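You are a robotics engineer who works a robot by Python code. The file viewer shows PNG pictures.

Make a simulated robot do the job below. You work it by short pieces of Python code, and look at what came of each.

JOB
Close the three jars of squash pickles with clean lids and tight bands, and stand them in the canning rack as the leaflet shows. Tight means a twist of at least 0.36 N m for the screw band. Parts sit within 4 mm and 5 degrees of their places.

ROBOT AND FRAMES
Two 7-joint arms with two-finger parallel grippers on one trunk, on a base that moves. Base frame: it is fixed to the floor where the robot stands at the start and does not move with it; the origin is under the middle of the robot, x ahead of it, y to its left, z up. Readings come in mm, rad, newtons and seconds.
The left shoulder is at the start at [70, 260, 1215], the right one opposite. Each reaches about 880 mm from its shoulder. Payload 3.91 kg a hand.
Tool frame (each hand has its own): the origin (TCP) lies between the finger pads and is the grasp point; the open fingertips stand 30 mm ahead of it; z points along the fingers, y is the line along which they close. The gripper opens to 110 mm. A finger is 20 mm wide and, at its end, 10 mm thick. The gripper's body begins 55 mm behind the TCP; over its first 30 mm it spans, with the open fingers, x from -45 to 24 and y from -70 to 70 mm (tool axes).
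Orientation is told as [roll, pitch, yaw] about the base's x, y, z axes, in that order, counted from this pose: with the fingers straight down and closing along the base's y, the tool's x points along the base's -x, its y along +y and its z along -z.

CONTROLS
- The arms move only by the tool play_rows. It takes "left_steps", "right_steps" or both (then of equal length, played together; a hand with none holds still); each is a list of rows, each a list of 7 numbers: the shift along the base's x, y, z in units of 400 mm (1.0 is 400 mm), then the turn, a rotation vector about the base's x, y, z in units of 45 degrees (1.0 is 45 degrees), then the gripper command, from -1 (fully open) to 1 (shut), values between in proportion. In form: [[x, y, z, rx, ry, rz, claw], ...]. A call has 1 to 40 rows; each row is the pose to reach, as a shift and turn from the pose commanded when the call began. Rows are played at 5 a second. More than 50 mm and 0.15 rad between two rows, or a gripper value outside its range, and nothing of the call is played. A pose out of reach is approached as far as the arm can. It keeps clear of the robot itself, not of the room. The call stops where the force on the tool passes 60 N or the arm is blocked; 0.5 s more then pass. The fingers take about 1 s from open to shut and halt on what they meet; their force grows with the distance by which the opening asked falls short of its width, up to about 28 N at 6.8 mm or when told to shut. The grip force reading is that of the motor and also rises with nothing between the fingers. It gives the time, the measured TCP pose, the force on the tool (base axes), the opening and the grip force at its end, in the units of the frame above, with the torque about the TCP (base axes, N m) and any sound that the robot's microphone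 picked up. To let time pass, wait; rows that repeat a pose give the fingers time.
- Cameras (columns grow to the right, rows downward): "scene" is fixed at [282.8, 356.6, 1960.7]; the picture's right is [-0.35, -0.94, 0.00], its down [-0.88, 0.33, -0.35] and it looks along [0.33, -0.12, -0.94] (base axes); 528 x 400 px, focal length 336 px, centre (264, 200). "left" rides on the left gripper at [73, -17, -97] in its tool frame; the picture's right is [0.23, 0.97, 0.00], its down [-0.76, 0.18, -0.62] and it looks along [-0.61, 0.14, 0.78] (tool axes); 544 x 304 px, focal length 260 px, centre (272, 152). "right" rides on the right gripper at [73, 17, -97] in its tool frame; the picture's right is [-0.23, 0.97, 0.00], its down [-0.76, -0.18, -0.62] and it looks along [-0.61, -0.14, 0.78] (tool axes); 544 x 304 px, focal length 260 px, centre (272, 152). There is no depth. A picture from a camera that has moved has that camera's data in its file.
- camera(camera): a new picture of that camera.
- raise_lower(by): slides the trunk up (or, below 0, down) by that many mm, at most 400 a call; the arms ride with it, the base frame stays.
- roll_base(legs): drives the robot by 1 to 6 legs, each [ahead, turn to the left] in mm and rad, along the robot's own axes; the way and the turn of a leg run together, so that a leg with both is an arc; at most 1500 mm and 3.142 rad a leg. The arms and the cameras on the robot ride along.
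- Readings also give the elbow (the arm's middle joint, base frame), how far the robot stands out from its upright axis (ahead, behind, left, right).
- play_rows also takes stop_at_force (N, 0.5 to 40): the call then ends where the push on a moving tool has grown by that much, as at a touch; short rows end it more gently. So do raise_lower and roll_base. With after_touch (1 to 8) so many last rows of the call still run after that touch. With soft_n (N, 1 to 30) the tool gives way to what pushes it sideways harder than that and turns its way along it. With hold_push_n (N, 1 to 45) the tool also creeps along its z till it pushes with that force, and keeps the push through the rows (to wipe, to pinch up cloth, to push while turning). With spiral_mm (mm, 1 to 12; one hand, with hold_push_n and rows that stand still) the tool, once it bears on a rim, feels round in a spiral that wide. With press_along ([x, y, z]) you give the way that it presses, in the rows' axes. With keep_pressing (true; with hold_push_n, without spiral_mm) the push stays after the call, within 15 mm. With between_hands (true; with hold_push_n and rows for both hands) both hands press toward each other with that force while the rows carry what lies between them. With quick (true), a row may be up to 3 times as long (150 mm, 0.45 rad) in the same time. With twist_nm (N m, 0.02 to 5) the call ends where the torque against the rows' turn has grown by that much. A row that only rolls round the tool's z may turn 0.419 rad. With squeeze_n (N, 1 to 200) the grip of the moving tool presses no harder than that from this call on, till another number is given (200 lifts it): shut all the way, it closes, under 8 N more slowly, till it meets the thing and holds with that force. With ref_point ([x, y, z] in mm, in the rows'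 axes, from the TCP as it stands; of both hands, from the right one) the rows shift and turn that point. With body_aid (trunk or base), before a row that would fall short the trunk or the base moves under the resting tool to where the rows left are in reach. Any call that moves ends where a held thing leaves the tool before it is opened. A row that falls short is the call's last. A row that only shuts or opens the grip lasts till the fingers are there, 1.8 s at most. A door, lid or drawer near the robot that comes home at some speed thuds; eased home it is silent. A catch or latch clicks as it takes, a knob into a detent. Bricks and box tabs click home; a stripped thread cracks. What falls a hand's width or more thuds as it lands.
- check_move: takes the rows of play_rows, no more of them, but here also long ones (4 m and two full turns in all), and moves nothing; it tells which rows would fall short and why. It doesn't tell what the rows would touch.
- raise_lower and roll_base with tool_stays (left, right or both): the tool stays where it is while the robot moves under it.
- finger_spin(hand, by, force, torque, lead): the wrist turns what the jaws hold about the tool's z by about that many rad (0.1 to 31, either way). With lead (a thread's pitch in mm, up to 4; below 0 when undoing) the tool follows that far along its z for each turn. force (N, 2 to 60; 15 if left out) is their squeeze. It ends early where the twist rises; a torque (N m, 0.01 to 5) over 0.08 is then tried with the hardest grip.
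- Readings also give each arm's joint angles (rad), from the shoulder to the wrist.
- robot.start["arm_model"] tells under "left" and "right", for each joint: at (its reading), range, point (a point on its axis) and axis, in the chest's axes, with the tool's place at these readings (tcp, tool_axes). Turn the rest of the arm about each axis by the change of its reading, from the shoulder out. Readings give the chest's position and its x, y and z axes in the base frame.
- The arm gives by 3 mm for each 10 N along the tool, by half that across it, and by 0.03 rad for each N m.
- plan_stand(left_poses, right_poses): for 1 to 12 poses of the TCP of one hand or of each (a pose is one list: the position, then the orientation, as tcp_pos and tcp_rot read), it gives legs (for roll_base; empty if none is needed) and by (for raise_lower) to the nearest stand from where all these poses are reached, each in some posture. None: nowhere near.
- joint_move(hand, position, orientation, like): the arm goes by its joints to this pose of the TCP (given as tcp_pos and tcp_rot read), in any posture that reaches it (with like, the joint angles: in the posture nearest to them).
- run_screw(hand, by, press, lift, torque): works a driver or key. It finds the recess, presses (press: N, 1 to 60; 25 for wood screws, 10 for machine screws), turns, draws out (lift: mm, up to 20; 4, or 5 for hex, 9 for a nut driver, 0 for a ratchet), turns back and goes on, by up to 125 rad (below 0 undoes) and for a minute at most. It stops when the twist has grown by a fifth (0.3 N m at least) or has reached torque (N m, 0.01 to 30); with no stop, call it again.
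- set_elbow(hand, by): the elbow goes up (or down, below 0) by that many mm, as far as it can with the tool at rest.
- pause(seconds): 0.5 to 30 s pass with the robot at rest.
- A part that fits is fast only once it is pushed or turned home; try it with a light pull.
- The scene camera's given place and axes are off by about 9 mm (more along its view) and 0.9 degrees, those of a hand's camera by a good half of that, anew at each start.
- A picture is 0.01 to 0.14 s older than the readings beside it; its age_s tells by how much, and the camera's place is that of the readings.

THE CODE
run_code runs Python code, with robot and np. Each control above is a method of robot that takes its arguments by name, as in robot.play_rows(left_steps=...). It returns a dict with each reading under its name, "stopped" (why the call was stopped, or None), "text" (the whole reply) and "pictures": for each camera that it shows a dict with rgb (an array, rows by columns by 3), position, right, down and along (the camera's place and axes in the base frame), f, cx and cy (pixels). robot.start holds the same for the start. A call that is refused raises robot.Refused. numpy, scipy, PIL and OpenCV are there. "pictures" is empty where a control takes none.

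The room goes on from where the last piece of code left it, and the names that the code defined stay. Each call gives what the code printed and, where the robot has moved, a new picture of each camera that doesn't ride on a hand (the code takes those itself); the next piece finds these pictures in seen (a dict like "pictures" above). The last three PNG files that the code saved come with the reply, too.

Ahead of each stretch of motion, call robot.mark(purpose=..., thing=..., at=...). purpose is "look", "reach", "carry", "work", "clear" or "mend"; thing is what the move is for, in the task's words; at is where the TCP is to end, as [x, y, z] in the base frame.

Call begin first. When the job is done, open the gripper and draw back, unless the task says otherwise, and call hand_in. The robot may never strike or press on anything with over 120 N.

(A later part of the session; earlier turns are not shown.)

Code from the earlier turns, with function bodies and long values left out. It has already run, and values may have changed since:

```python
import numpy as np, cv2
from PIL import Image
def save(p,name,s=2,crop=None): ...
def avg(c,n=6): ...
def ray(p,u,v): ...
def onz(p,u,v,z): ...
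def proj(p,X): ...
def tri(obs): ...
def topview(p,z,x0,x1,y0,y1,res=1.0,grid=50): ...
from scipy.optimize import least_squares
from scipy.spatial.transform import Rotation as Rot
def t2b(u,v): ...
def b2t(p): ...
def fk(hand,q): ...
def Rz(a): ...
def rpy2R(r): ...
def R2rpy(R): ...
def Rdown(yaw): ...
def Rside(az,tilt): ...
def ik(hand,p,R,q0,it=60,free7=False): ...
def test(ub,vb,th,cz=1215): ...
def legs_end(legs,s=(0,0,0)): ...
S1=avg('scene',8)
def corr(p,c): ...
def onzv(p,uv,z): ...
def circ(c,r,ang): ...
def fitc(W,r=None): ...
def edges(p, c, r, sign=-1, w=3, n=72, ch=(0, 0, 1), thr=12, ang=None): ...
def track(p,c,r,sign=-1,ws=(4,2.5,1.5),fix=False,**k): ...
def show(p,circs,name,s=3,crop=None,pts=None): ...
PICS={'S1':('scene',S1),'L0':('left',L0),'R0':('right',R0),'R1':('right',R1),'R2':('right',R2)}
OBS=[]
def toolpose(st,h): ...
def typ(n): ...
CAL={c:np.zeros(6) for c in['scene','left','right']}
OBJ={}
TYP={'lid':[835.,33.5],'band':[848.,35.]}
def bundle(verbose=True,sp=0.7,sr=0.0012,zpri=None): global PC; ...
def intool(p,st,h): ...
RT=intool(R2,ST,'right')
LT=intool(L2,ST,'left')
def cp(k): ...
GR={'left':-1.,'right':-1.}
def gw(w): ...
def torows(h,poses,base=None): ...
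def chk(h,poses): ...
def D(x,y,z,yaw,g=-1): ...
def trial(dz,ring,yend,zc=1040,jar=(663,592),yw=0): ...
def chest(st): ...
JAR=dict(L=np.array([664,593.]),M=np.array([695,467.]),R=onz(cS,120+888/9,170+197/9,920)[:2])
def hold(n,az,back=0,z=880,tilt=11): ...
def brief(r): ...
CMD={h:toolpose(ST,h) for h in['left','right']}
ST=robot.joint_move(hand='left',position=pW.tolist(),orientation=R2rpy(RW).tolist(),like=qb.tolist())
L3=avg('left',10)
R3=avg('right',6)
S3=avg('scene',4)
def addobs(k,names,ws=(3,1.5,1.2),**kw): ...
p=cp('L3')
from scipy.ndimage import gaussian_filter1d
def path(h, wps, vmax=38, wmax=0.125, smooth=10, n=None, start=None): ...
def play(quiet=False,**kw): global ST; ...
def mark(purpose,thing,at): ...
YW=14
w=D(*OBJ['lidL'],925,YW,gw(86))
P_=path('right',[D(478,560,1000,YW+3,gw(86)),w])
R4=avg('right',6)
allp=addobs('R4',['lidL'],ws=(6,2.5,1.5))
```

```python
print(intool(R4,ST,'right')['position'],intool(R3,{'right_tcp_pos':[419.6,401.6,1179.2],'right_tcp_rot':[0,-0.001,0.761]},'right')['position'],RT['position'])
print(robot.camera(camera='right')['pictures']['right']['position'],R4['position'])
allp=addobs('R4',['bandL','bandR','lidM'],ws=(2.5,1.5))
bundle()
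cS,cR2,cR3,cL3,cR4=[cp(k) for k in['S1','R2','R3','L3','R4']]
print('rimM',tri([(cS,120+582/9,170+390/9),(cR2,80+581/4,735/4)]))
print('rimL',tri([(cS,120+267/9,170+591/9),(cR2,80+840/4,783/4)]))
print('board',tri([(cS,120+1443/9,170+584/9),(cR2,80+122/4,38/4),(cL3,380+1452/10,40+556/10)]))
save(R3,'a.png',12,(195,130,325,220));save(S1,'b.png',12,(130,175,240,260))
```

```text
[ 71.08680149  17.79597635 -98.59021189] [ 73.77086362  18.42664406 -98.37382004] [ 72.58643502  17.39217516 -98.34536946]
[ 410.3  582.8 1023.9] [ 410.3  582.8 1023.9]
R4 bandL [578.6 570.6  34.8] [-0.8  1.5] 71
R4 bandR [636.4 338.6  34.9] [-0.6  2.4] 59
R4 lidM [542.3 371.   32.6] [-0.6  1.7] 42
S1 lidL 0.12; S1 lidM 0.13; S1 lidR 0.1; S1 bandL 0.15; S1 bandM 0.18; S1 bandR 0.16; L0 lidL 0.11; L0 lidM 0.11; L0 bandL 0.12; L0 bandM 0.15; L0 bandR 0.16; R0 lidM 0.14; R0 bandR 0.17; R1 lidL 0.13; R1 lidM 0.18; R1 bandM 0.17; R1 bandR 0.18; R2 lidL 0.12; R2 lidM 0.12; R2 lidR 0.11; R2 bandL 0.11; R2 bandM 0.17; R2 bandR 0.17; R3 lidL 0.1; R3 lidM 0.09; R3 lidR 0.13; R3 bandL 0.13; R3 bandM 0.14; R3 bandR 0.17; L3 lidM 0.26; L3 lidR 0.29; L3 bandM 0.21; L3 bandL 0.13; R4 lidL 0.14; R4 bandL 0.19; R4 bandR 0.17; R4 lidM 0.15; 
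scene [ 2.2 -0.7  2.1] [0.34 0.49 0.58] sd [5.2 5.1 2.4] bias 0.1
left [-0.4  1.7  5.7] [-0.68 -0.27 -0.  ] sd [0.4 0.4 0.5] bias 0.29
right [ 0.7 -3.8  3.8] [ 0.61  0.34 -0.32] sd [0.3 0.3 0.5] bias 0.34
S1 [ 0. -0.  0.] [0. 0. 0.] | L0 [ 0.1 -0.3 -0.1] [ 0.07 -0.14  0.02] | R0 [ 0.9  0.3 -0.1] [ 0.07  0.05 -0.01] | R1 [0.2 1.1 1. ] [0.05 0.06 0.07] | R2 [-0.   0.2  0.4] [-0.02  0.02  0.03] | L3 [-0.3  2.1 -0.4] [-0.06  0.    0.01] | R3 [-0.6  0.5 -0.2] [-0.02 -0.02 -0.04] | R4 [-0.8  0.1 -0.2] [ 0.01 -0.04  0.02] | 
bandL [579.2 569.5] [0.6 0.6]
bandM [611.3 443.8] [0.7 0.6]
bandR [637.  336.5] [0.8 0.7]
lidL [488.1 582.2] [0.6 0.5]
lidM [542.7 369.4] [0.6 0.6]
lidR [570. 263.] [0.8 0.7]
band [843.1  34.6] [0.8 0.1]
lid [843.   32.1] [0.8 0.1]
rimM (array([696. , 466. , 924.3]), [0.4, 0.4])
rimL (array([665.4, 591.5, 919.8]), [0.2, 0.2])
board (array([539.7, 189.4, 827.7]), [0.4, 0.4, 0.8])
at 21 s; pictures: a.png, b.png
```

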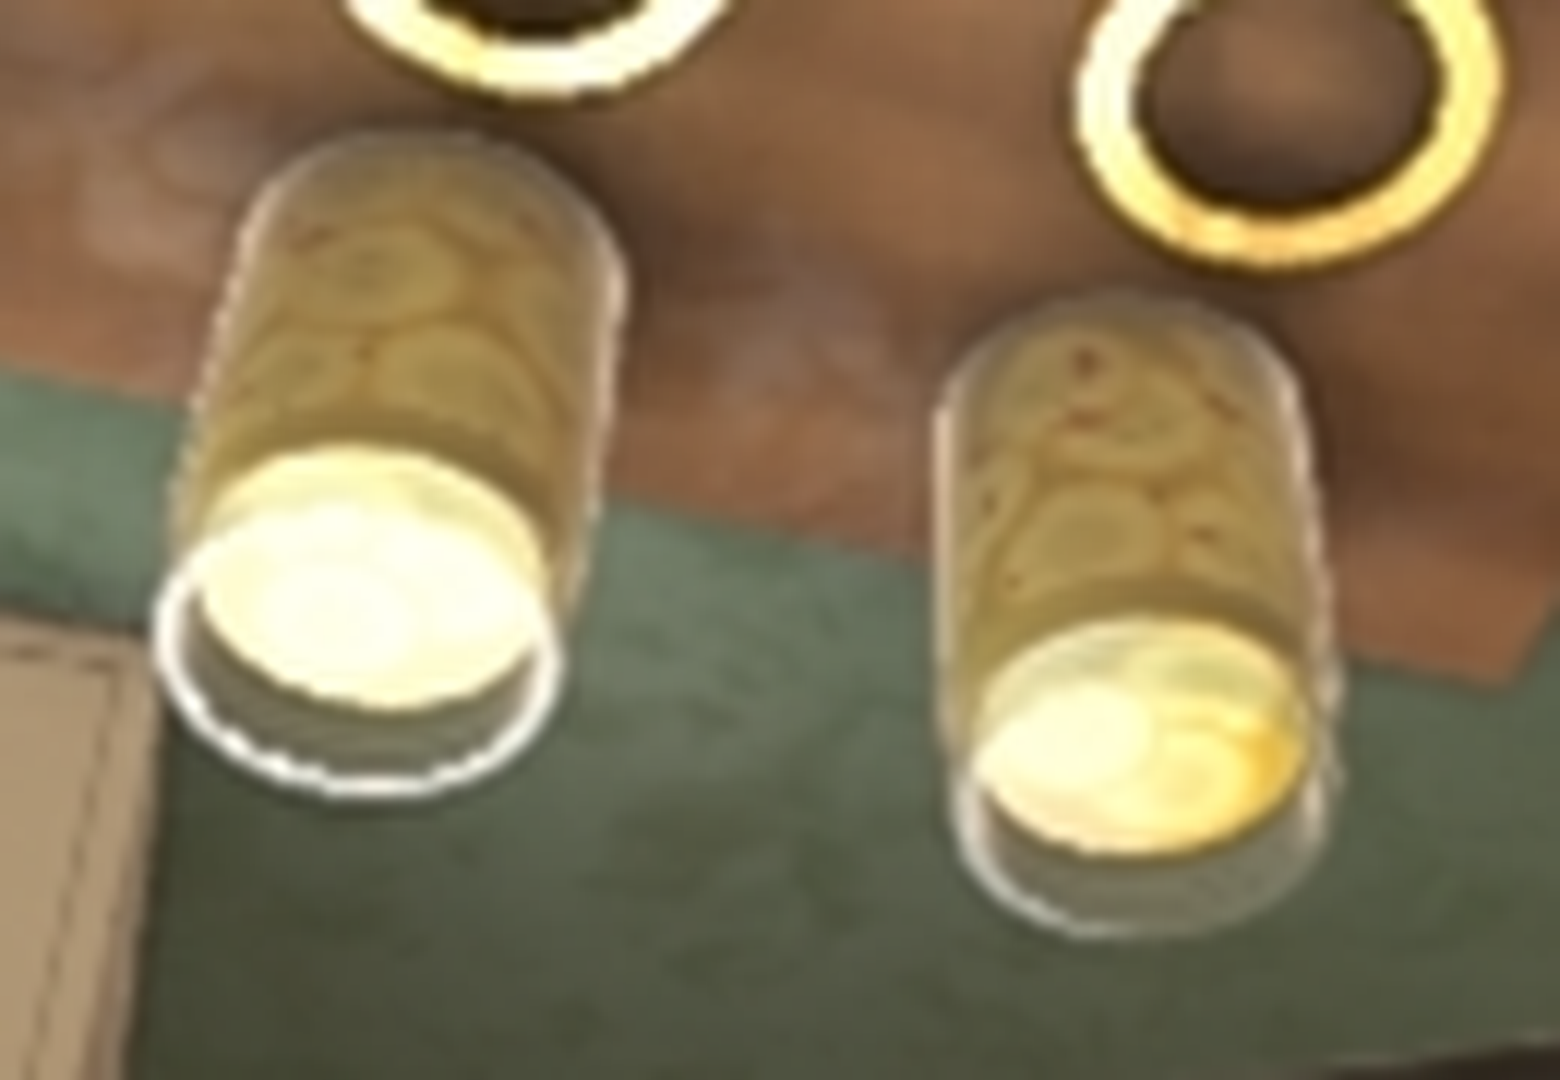

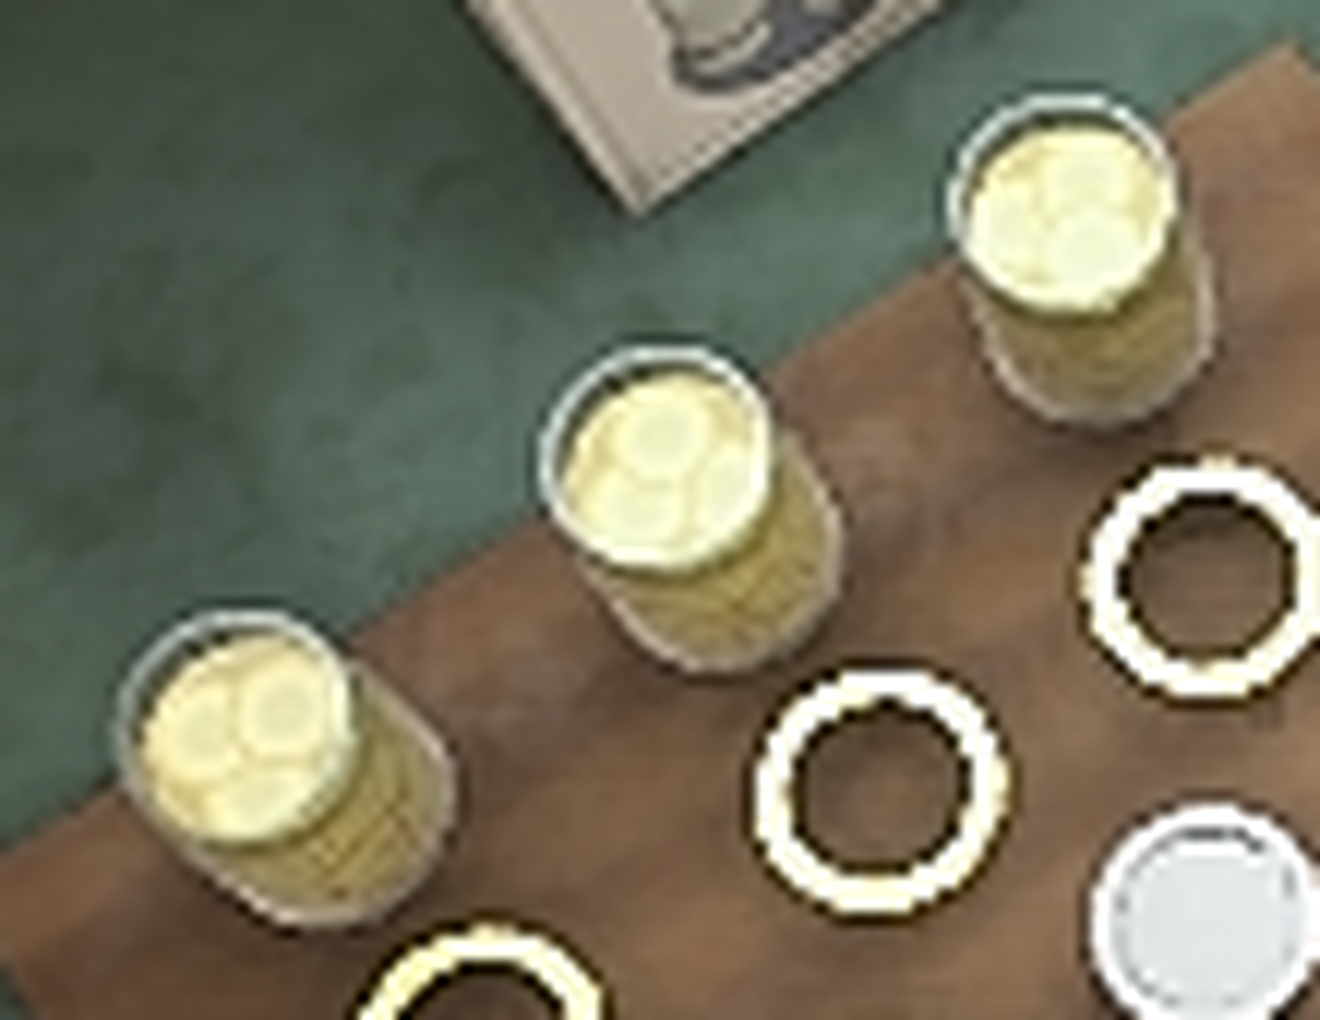

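```python
JAR=dict(L=np.array([665.4,591.5]),M=np.array([696.5,466.]),R=onz(cS,120+888/9,170+197/9,922)[:2])
TYP['rim']=[922.,31.];TYP['top']=[908.,27.]
for n in JAR: OBJ['rim'+n]=JAR[n].copy();OBJ['top'+n]=JAR[n].copy()
def arc(k,n,a0,a1,ws=(2,1.2),sign=-1,ch=(.3,.3,.4),thr=8,add=True,step=4):
    p=cp(k);z,r=TYP[typ(n)];c=np.r_[OBJ[n],z];d=c[:2]-p['position'][:2];az=np.arctan2(d[1],d[0])
    E,q=track(p,c,r,sign=sign,ws=ws,ch=ch,thr=thr,ang=az+np.radians(np.arange(a0,a1,step)))
    if E is None: print(k,n,'none');return []
    print(k,n,q.round(1),len(E))
    if add: OBS.append((k,n,E))
    return list(E)
A={}
for k,ns in dict(S1='LMR',R2='LM',R3='LM').items():
    A[k]=[]
    for n in ns:
        A[k]+=arc(k,'rim'+n,-95 if k!='S1' else -110,95 if k!='S1' else 110)
show(cp('R3'),[],'a.png',12,(195,130,325,220),A['R3']);show(cS,[],'b.png',12,(130,175,240,260),A['S1'])
Ea=arc('L3','topL',0,360,ws=(3,1.5),ch=(.5,.5,0),add=False)
show(cp('L3'),[(np.r_[JAR[n],922],31) for n in JAR],'c.png',10,(280,0,440,100),Ea)
```

```text
S1 rimL [667.4 591.9  30.8] 54
S1 rimM [698.8 466.2  31.5] 55
S1 rimR [730.8 339.7  31.6] 38
R2 rimL [669.7 594.4  30.8] 48
R2 rimM [701.9 467.2  31.7] 48
R3 rimL [669.7 594.4  30.8] 48
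R3 rimM [702.  467.3  31.7] 48
L3 topL [667.5 588.1  28.8] 58
at 21 s; pictures: a.png, b.png, c.png
```

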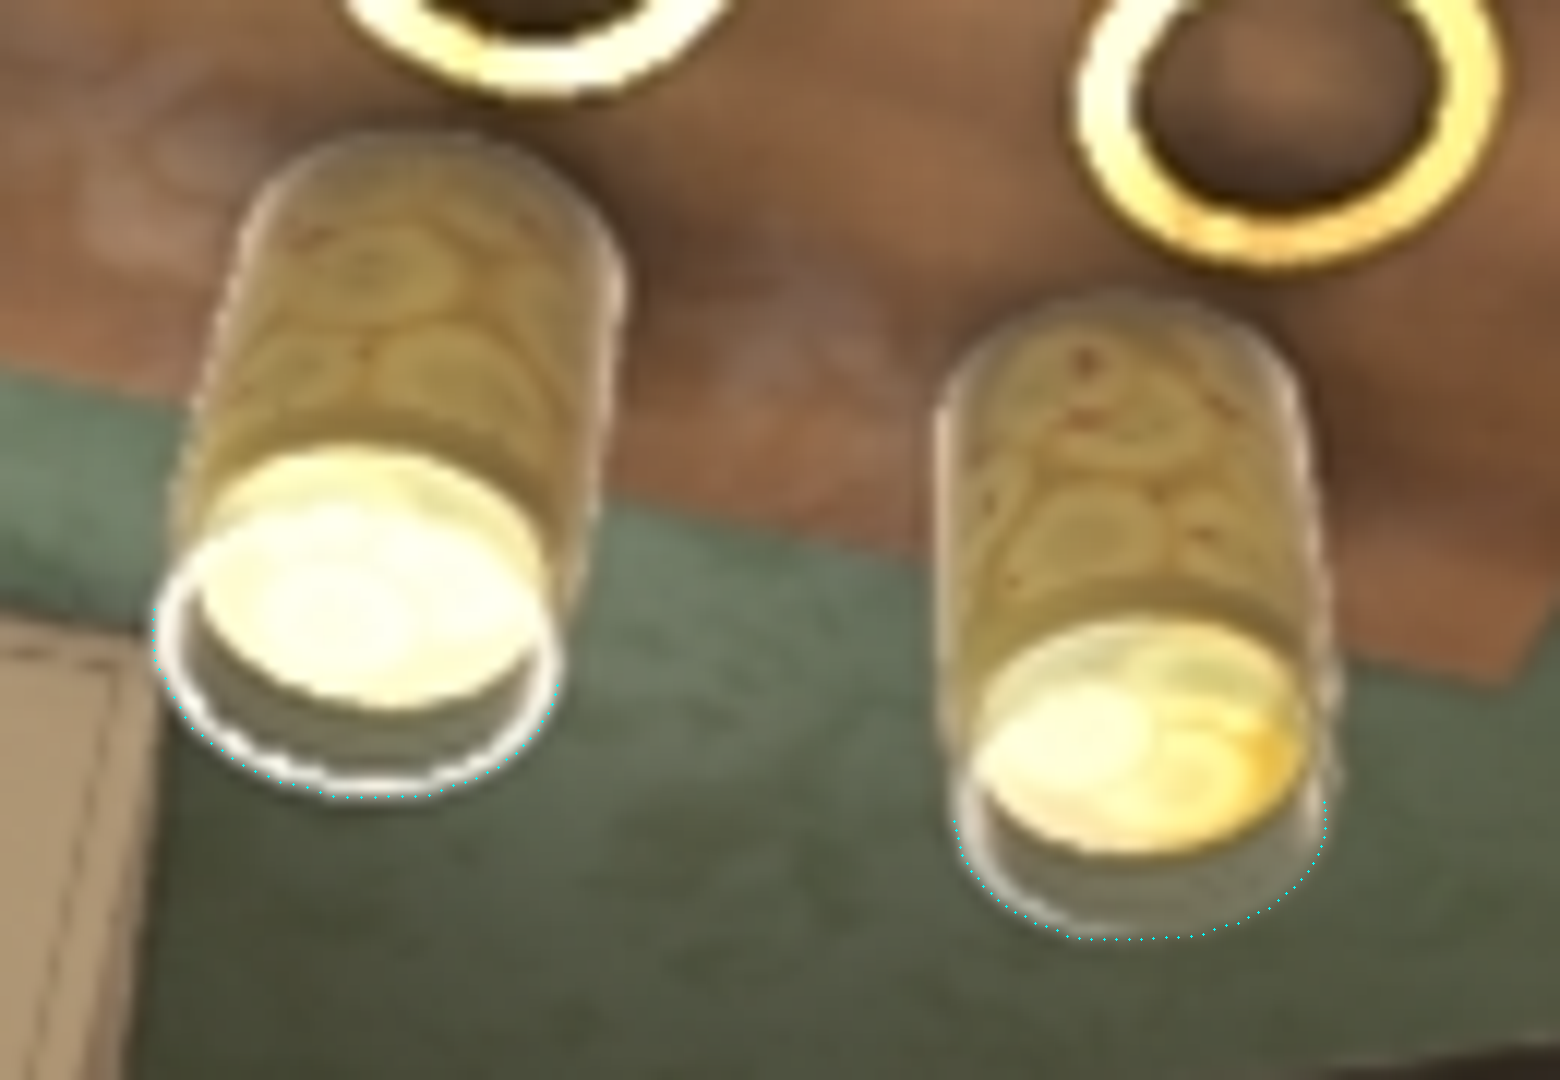

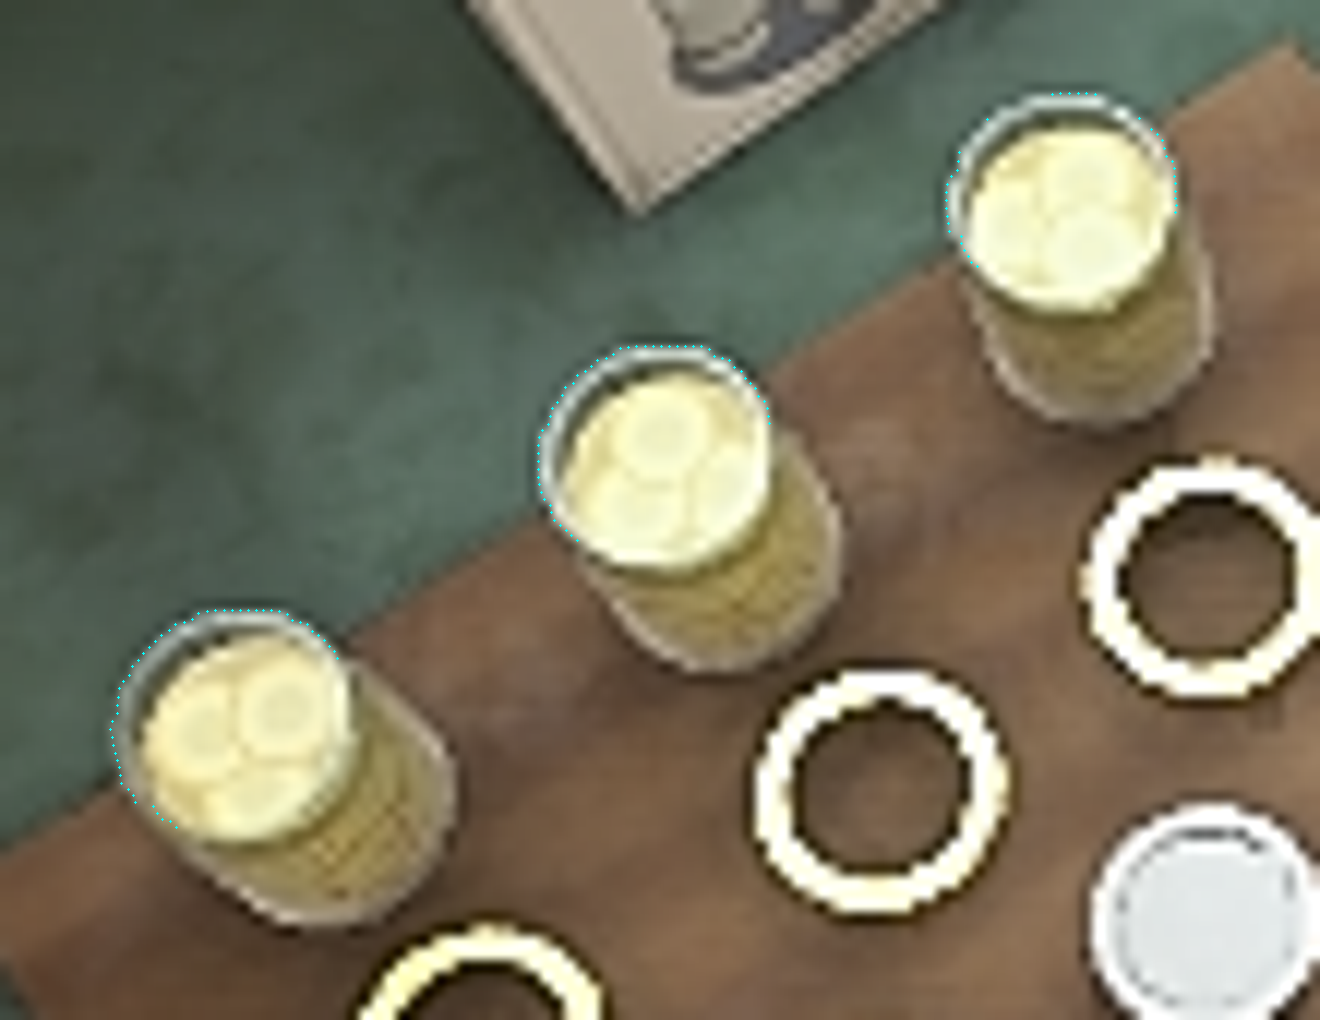

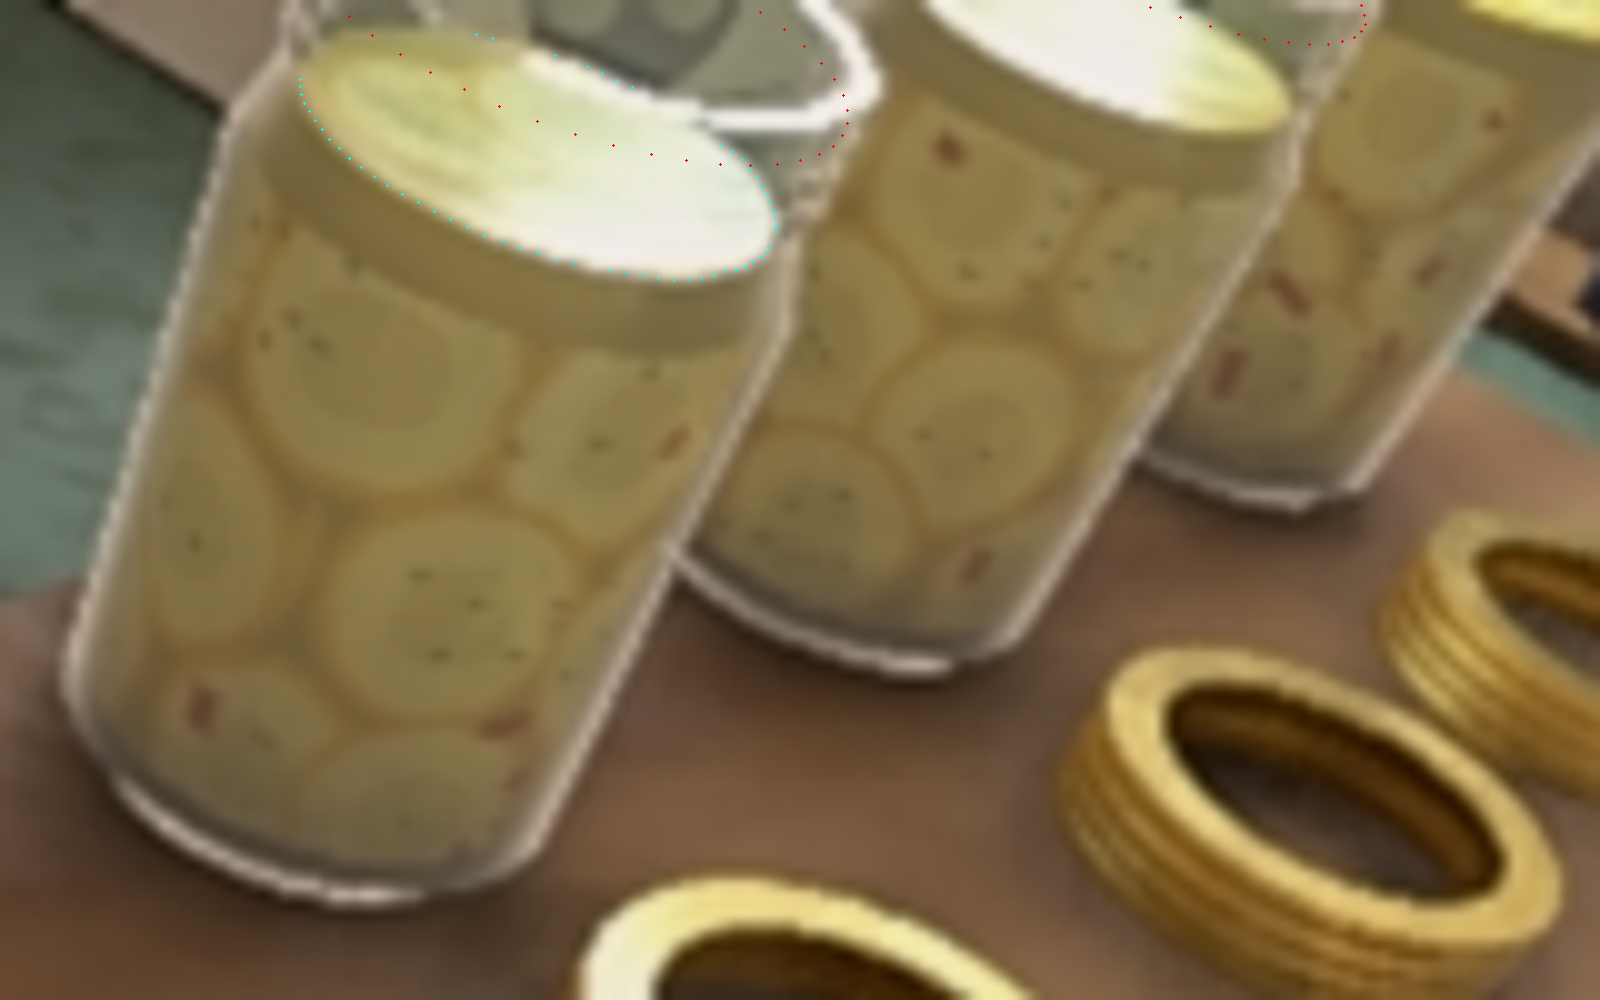

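```python
E=np.array([(881,85),(868,111),(835,127),(790,132),(740,130),(852,30),(870,58),(830,5)])/10+[280,0]
OBS.append(('L3','rimL',np.repeat(E,6,0)))
bundle(False);print({k:v.round(1) for k,v in OBJ.items()},{k:np.round(v,1) for k,v in TYP.items()})
CT={'right':corr(RT,CAL['right']),'left':corr(LT,CAL['left'])}
def Bm(p): return np.stack([p['right'],p['down'],p['along']],1)
def estpose(p,h):
    c=corr({'right':RT,'left':LT}[h],CAL[h]);R=Bm(p)@Bm(c).T;return p['position']-R@c['position'],R
t,R=estpose(cp('R4'),'right');print(t.round(1),R2rpy(R).round(4))
t2,R_=estpose(cp('L3'),'left');print(t2.round(1),R2rpy(R_).round(4))
```

```text
{'lidL': array([488.1, 582. ]), 'lidM': array([542.6, 369.2]), 'lidR': array([569.8, 262.8]), 'bandL': array([579.1, 569.2]), 'bandM': array([611.2, 443.6]), 'bandR': array([636.9, 336.2]), 'rimL': array([664.5, 590.5]), 'topL': array([665.4, 591.5]), 'rimM': array([697.4, 465.6]), 'topM': array([696.5, 466. ]), 'rimR': array([729.1, 339.5]), 'topR': array([728.9, 339.8])} {'lid': array([842.9,  32.2]), 'band': array([842.9,  34.7]), 'rim': array([926. ,  30.8]), 'top': array([908.,  27.])}
[485.  582.5 926. ] [-0.0035 -0.0014  0.248 ]
[500.1 761.1 934.2] [-0.0047  1.3782  2.613 ]
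at 21 s; pictures: none, as the robot has not moved
```

```python
CMD['right']=(t,R)
JAR={n:OBJ['rim'+n].copy() for n in 'LMR'}
ZL=868.0
mark('reach','clean lid',[*OBJ['lidL'],ZL])
P_=path('right',[D(*OBJ['lidL'],895,YW,gw(80)),D(*OBJ['lidL'],ZL,YW,gw(76))],vmax=25)
play(right=P_+[D(*OBJ['lidL'],ZL,YW,1)],squeeze_n=10)
R5=avg('right',6);PICS['R5']=('right',R5);L5=avg('left',4)
def held(p,r,z0=25,ch=(0,0,1),ang=None,thr=8,c0=(0,0)):
    # circle of known radius in the tool frame -> centre (x,y,z)
    c=dict(corr(RT,CAL['right']));c['rgb']=p['rgb']
    if ang is None: ang=np.radians(np.r_[np.arange(-60,61,3),np.arange(125,236,3)])
    E,q=track(c,[*c0,z0],r,ws=(9,4,2),ch=ch,ang=ang,thr=thr)
    s=least_squares(lambda x:np.linalg.norm(onzv(c,E,x[2])[:,:2]-x[:2],axis=1)-r,[q[0],q[1],z0],loss='soft_l1',f_scale=0.3)
    print('held',s.x.round(2),'rms',np.sqrt((s.fun**2).mean()).round(2),len(E));return s.x,E,c
HL,E,c=held(R5,TYP['lid'][1]+0.15)
show(c,[(HL,32.2)],'a.png',3,None,E);save(L5,'b.png',2)
```

```text
clock: 24.1
left_tcp_pos: [500.9, 760.5, 935.0]
left_tcp_rot: [-0.001, 1.38, 2.62]
left_wrist_force: [0.0, -0.6, -0.5]
left_wrist_torque: [0.02, 0.0, 0.02]
left_gripper_width: 109.9
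left_grasp_force: 0.2
left_joint angles: [0.906, 0.663, -1.395, 1.141, -0.197, 0.744, -2.283]
left_elbow: [83.2, 760.3, 1123.0]
right_tcp_pos: [492.1, 582.5, 866.2]
right_tcp_rot: [0.0, -0.002, 0.236]
right_wrist_force: [0.5, -0.9, 1.0]
right_wrist_torque: [0.0, 0.0, -0.03]
right_gripper_width: 63.4
right_grasp_force: 8.5
right_joint angles: [1.463, -0.271, -2.199, 1.169, -0.974, 0.122, -2.677]
right_elbow: [574.0, 394.4, 1259.2]
right joints allow a turn about the tool's z of: [6.109, -0.524]
chest position: [170.9, 205.9, 1314.0]
stops so far: 1
held [ 3.06 -0.12 23.01] rms 0.1 78
at 24 s; pictures: scene, a.png, b.png
```

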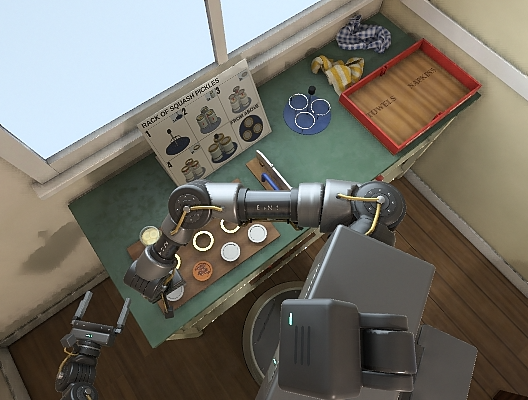

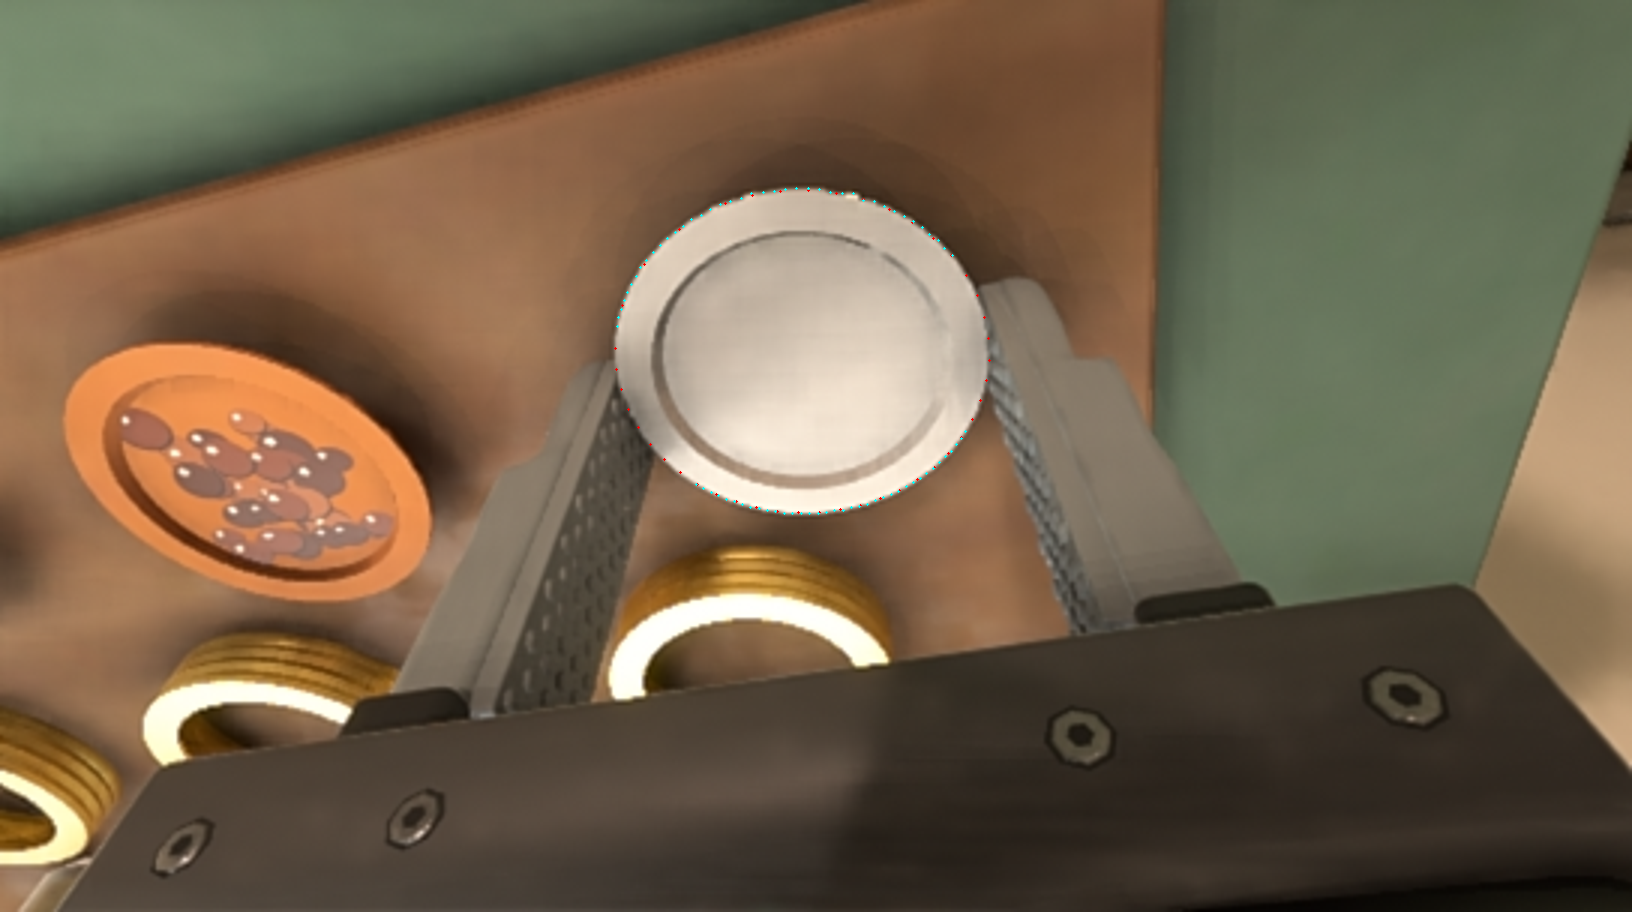

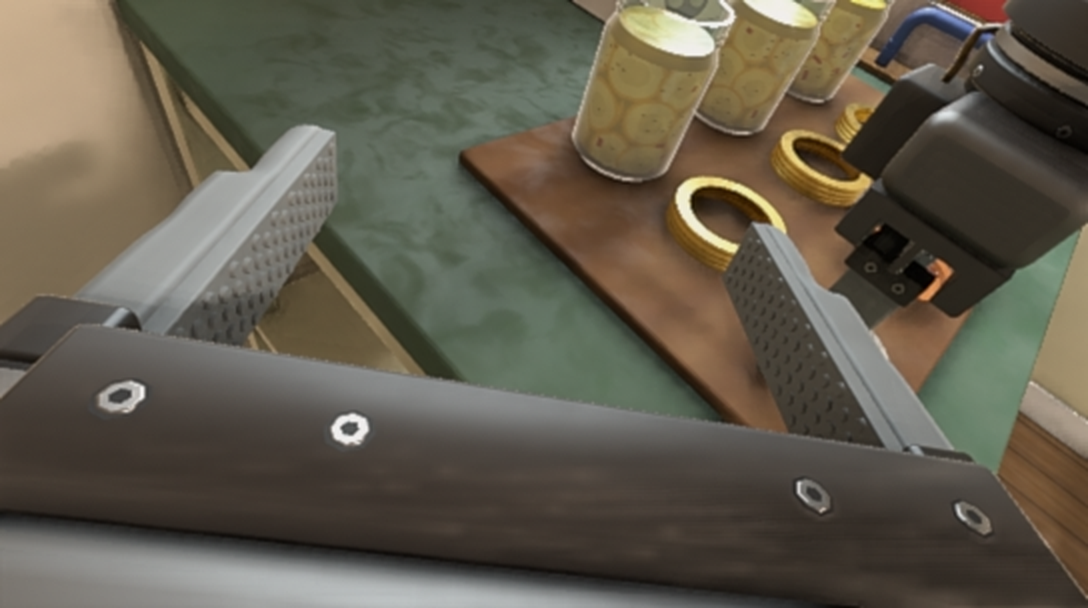

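```python
CMD['right']=(np.array([491.3,582.2,866.8]),Rdown(0.241))
def over(c,zc,H,yaw,g=1):
    R=Rdown(np.radians(yaw));return (np.r_[c,zc]-R@H,R,g)
mark('carry','clean lid',over(JAR['L'],927.5,HL,YW)[0])
w=over(JAR['L'],948,HL,YW)
P_=path('right',[D(494,582.5,905,YW,1),D(570,586,985,YW,1),D(w[0][0]-20,w[0][1],985,YW,1),w],vmax=32,smooth=14);print(len(P_));chk('right',P_)
play(right=P_)
R6=avg('right',6);PICS['R6']=('right',R6);L6=avg('left',6)
HL2,E,c=held(R6,TYP['lid'][1]+0.15,c0=HL[:2],z0=HL[2])
t,R=estpose(cp('R6'),'right');print('est',t.round(1),R2rpy(R).round(4),'cmd',CMD['right'][0].round(1))
show(cp('R6'),[(np.r_[JAR['L'],926],30.8),(np.r_[JAR['M'],926],30.8)],'a.png',3,None)
show(cp('R6'),[(np.r_[JAR['L'],926],30.8)],'b.png',7,(180,10,370,190))
```

```text
10
every row is in reach
clock: 26.4
left_tcp_pos: [500.9, 760.8, 934.9]
left_tcp_rot: [0.001, 1.38, 2.622]
left_wrist_force: [0.3, -1.1, -0.1]
left_wrist_torque: [0.02, 0.0, 0.03]
left_gripper_width: 109.9
left_grasp_force: 0.0
left_joint angles: [0.906, 0.663, -1.395, 1.141, -0.197, 0.744, -2.283]
left_elbow: [83.2, 760.3, 1123.0]
right_tcp_pos: [668.9, 593.4, 972.2]
right_tcp_rot: [0.003, 0.002, 0.245]
right_wrist_force: [-0.7, 0.6, -0.2]
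right_wrist_torque: [0.0, 0.02, 0.0]
right_gripper_width: 63.4
right_grasp_force: 8.4
right_joint angles: [1.667, -0.106, -2.278, 0.972, -0.993, 0.466, -3.014]
right_elbow: [630.1, 369.5, 1331.1]
right joints allow a turn about the tool's z of: [6.283, -0.175]
chest position: [171.1, 206.1, 1314.0]
stops so far: 1
held [ 2.75 -0.27 23.4 ] rms 0.09 76
est [667.2 593.3 971.8] [0.0038 0.0007 0.2493] cmd [667.5 591.4 971. ]
at 26 s; pictures: scene, a.png, b.png
```

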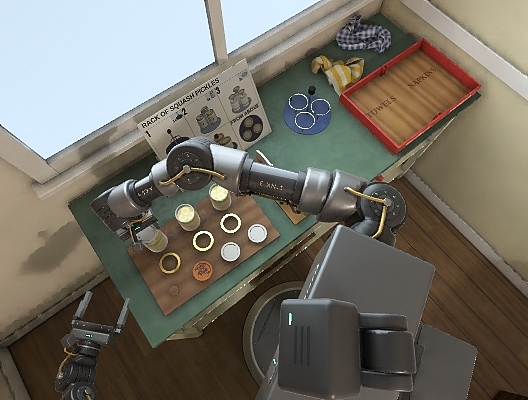

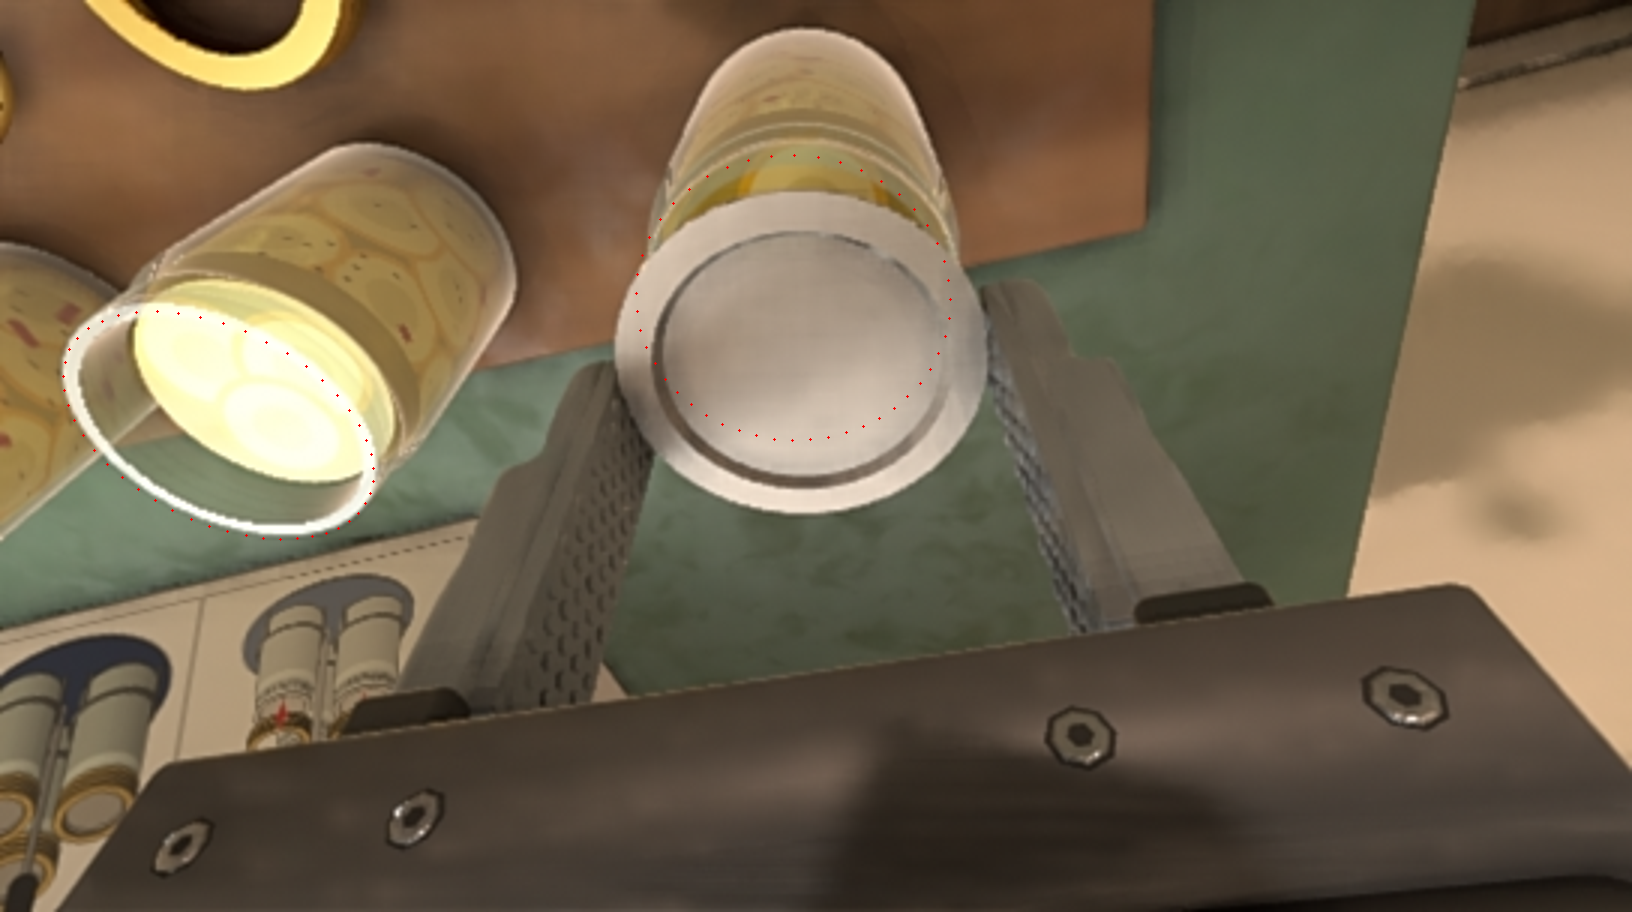

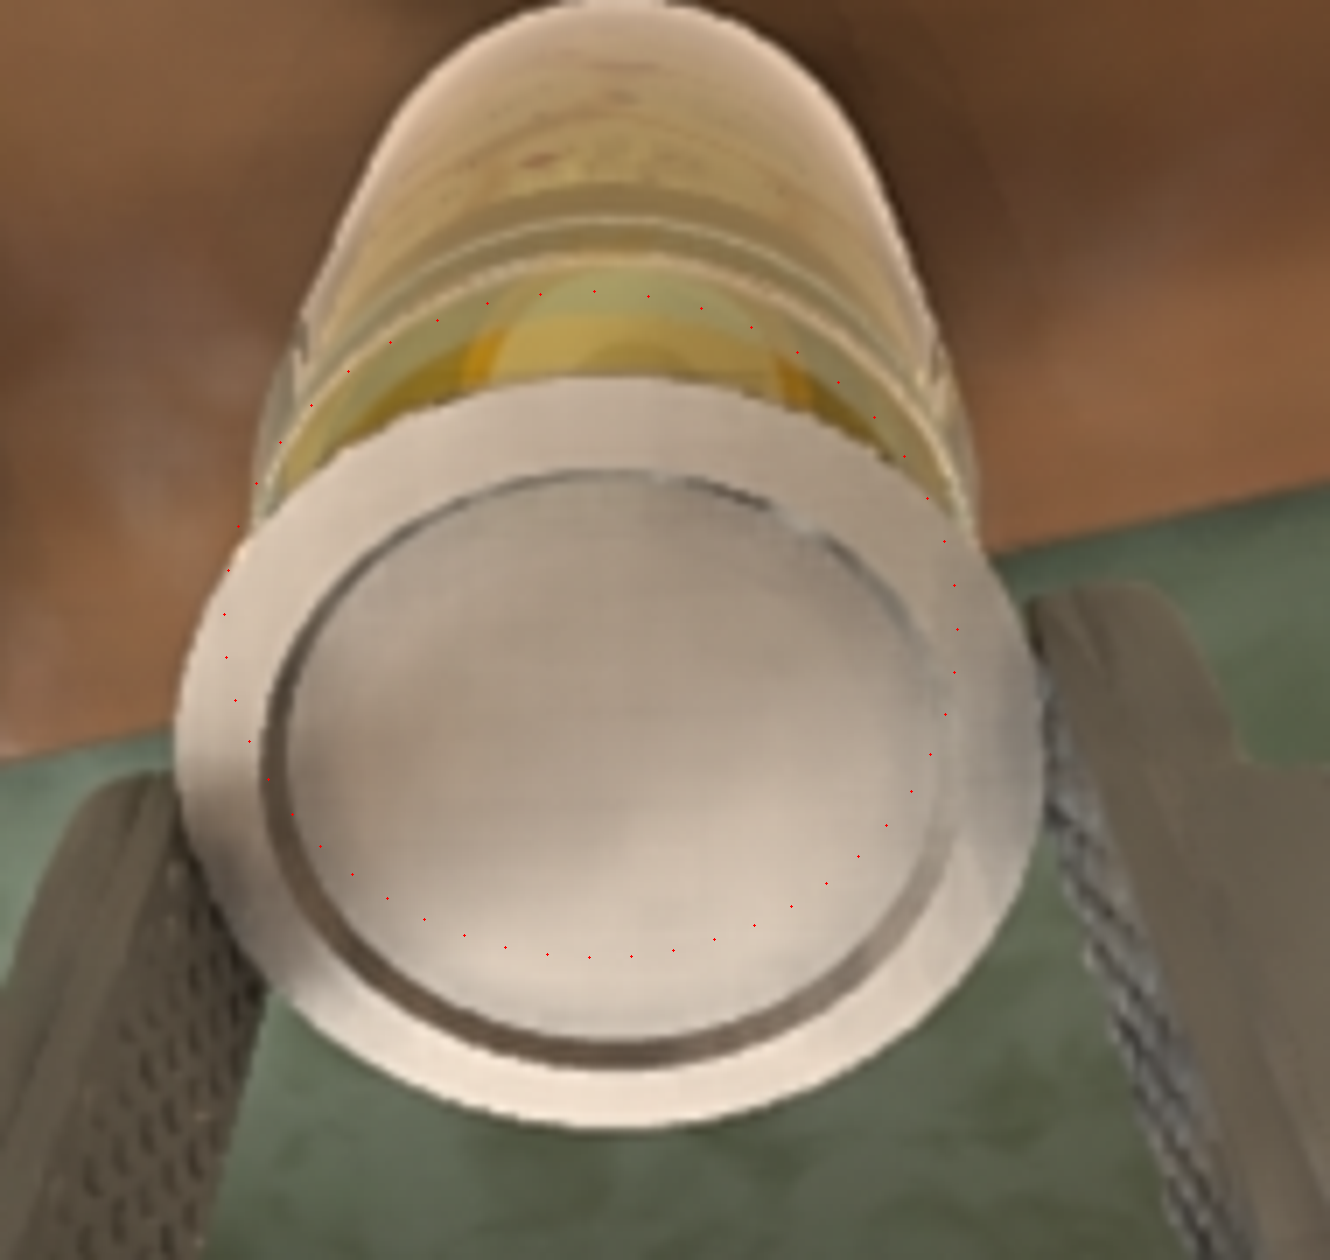

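```python
p=cp('R6')
Eo,q=track(p,np.r_[JAR['M'],926],30.8,ws=(3,1.5),ch=(0,0,1),ang=np.radians(np.arange(-170,70,4)));print('M outer',q.round(2),len(Eo))
Ei,qi=track(p,np.r_[q[:2],926],q[2]-3,sign=1,ws=(2,1.2),ch=(0,0,1),ang=np.radians(np.arange(-140,40,4)));print('M inner',qi.round(2),len(Ei))
Et,qt=track(p,np.r_[q[:2],908],28,ws=(6,3,1.5),ch=(.5,.5,0));print('M top',qt.round(2),len(Et))
Ei2,qi2=track(p,np.r_[JAR['L']+[-1,1],926],27.6,sign=1,ws=(4,2),ch=(0,0,1),ang=np.radians(np.arange(130,250,3)),thr=4);print('L inner',qi2.round(2),len(Ei2))
print('L inner fixed r',fitc(onzv(p,Ei2,926),qi[2]).round(2))
show(p,[],'a.png',7,(10,30,190,190),np.r_[Eo,Ei,Et])
im=topview(p,926,JAR['L'][0]-50,JAR['L'][0]+50,JAR['L'][1]-50,JAR['L'][1]+50,0.1,10);Image.fromarray(im).save('b.png')
show(p,[],'c.png',10,(205,0,330,100),Ei2)
```

```text
M outer [695.63 466.75  31.04] 59
M inner [695.51 466.71  27.9 ] 45
M top [696.5  465.63  28.33] 69
L inner [664.26 592.27  28.81] 34
L inner fixed r [663.23 592.27  27.9 ]
at 26 s; pictures: a.png, b.png, c.png
```

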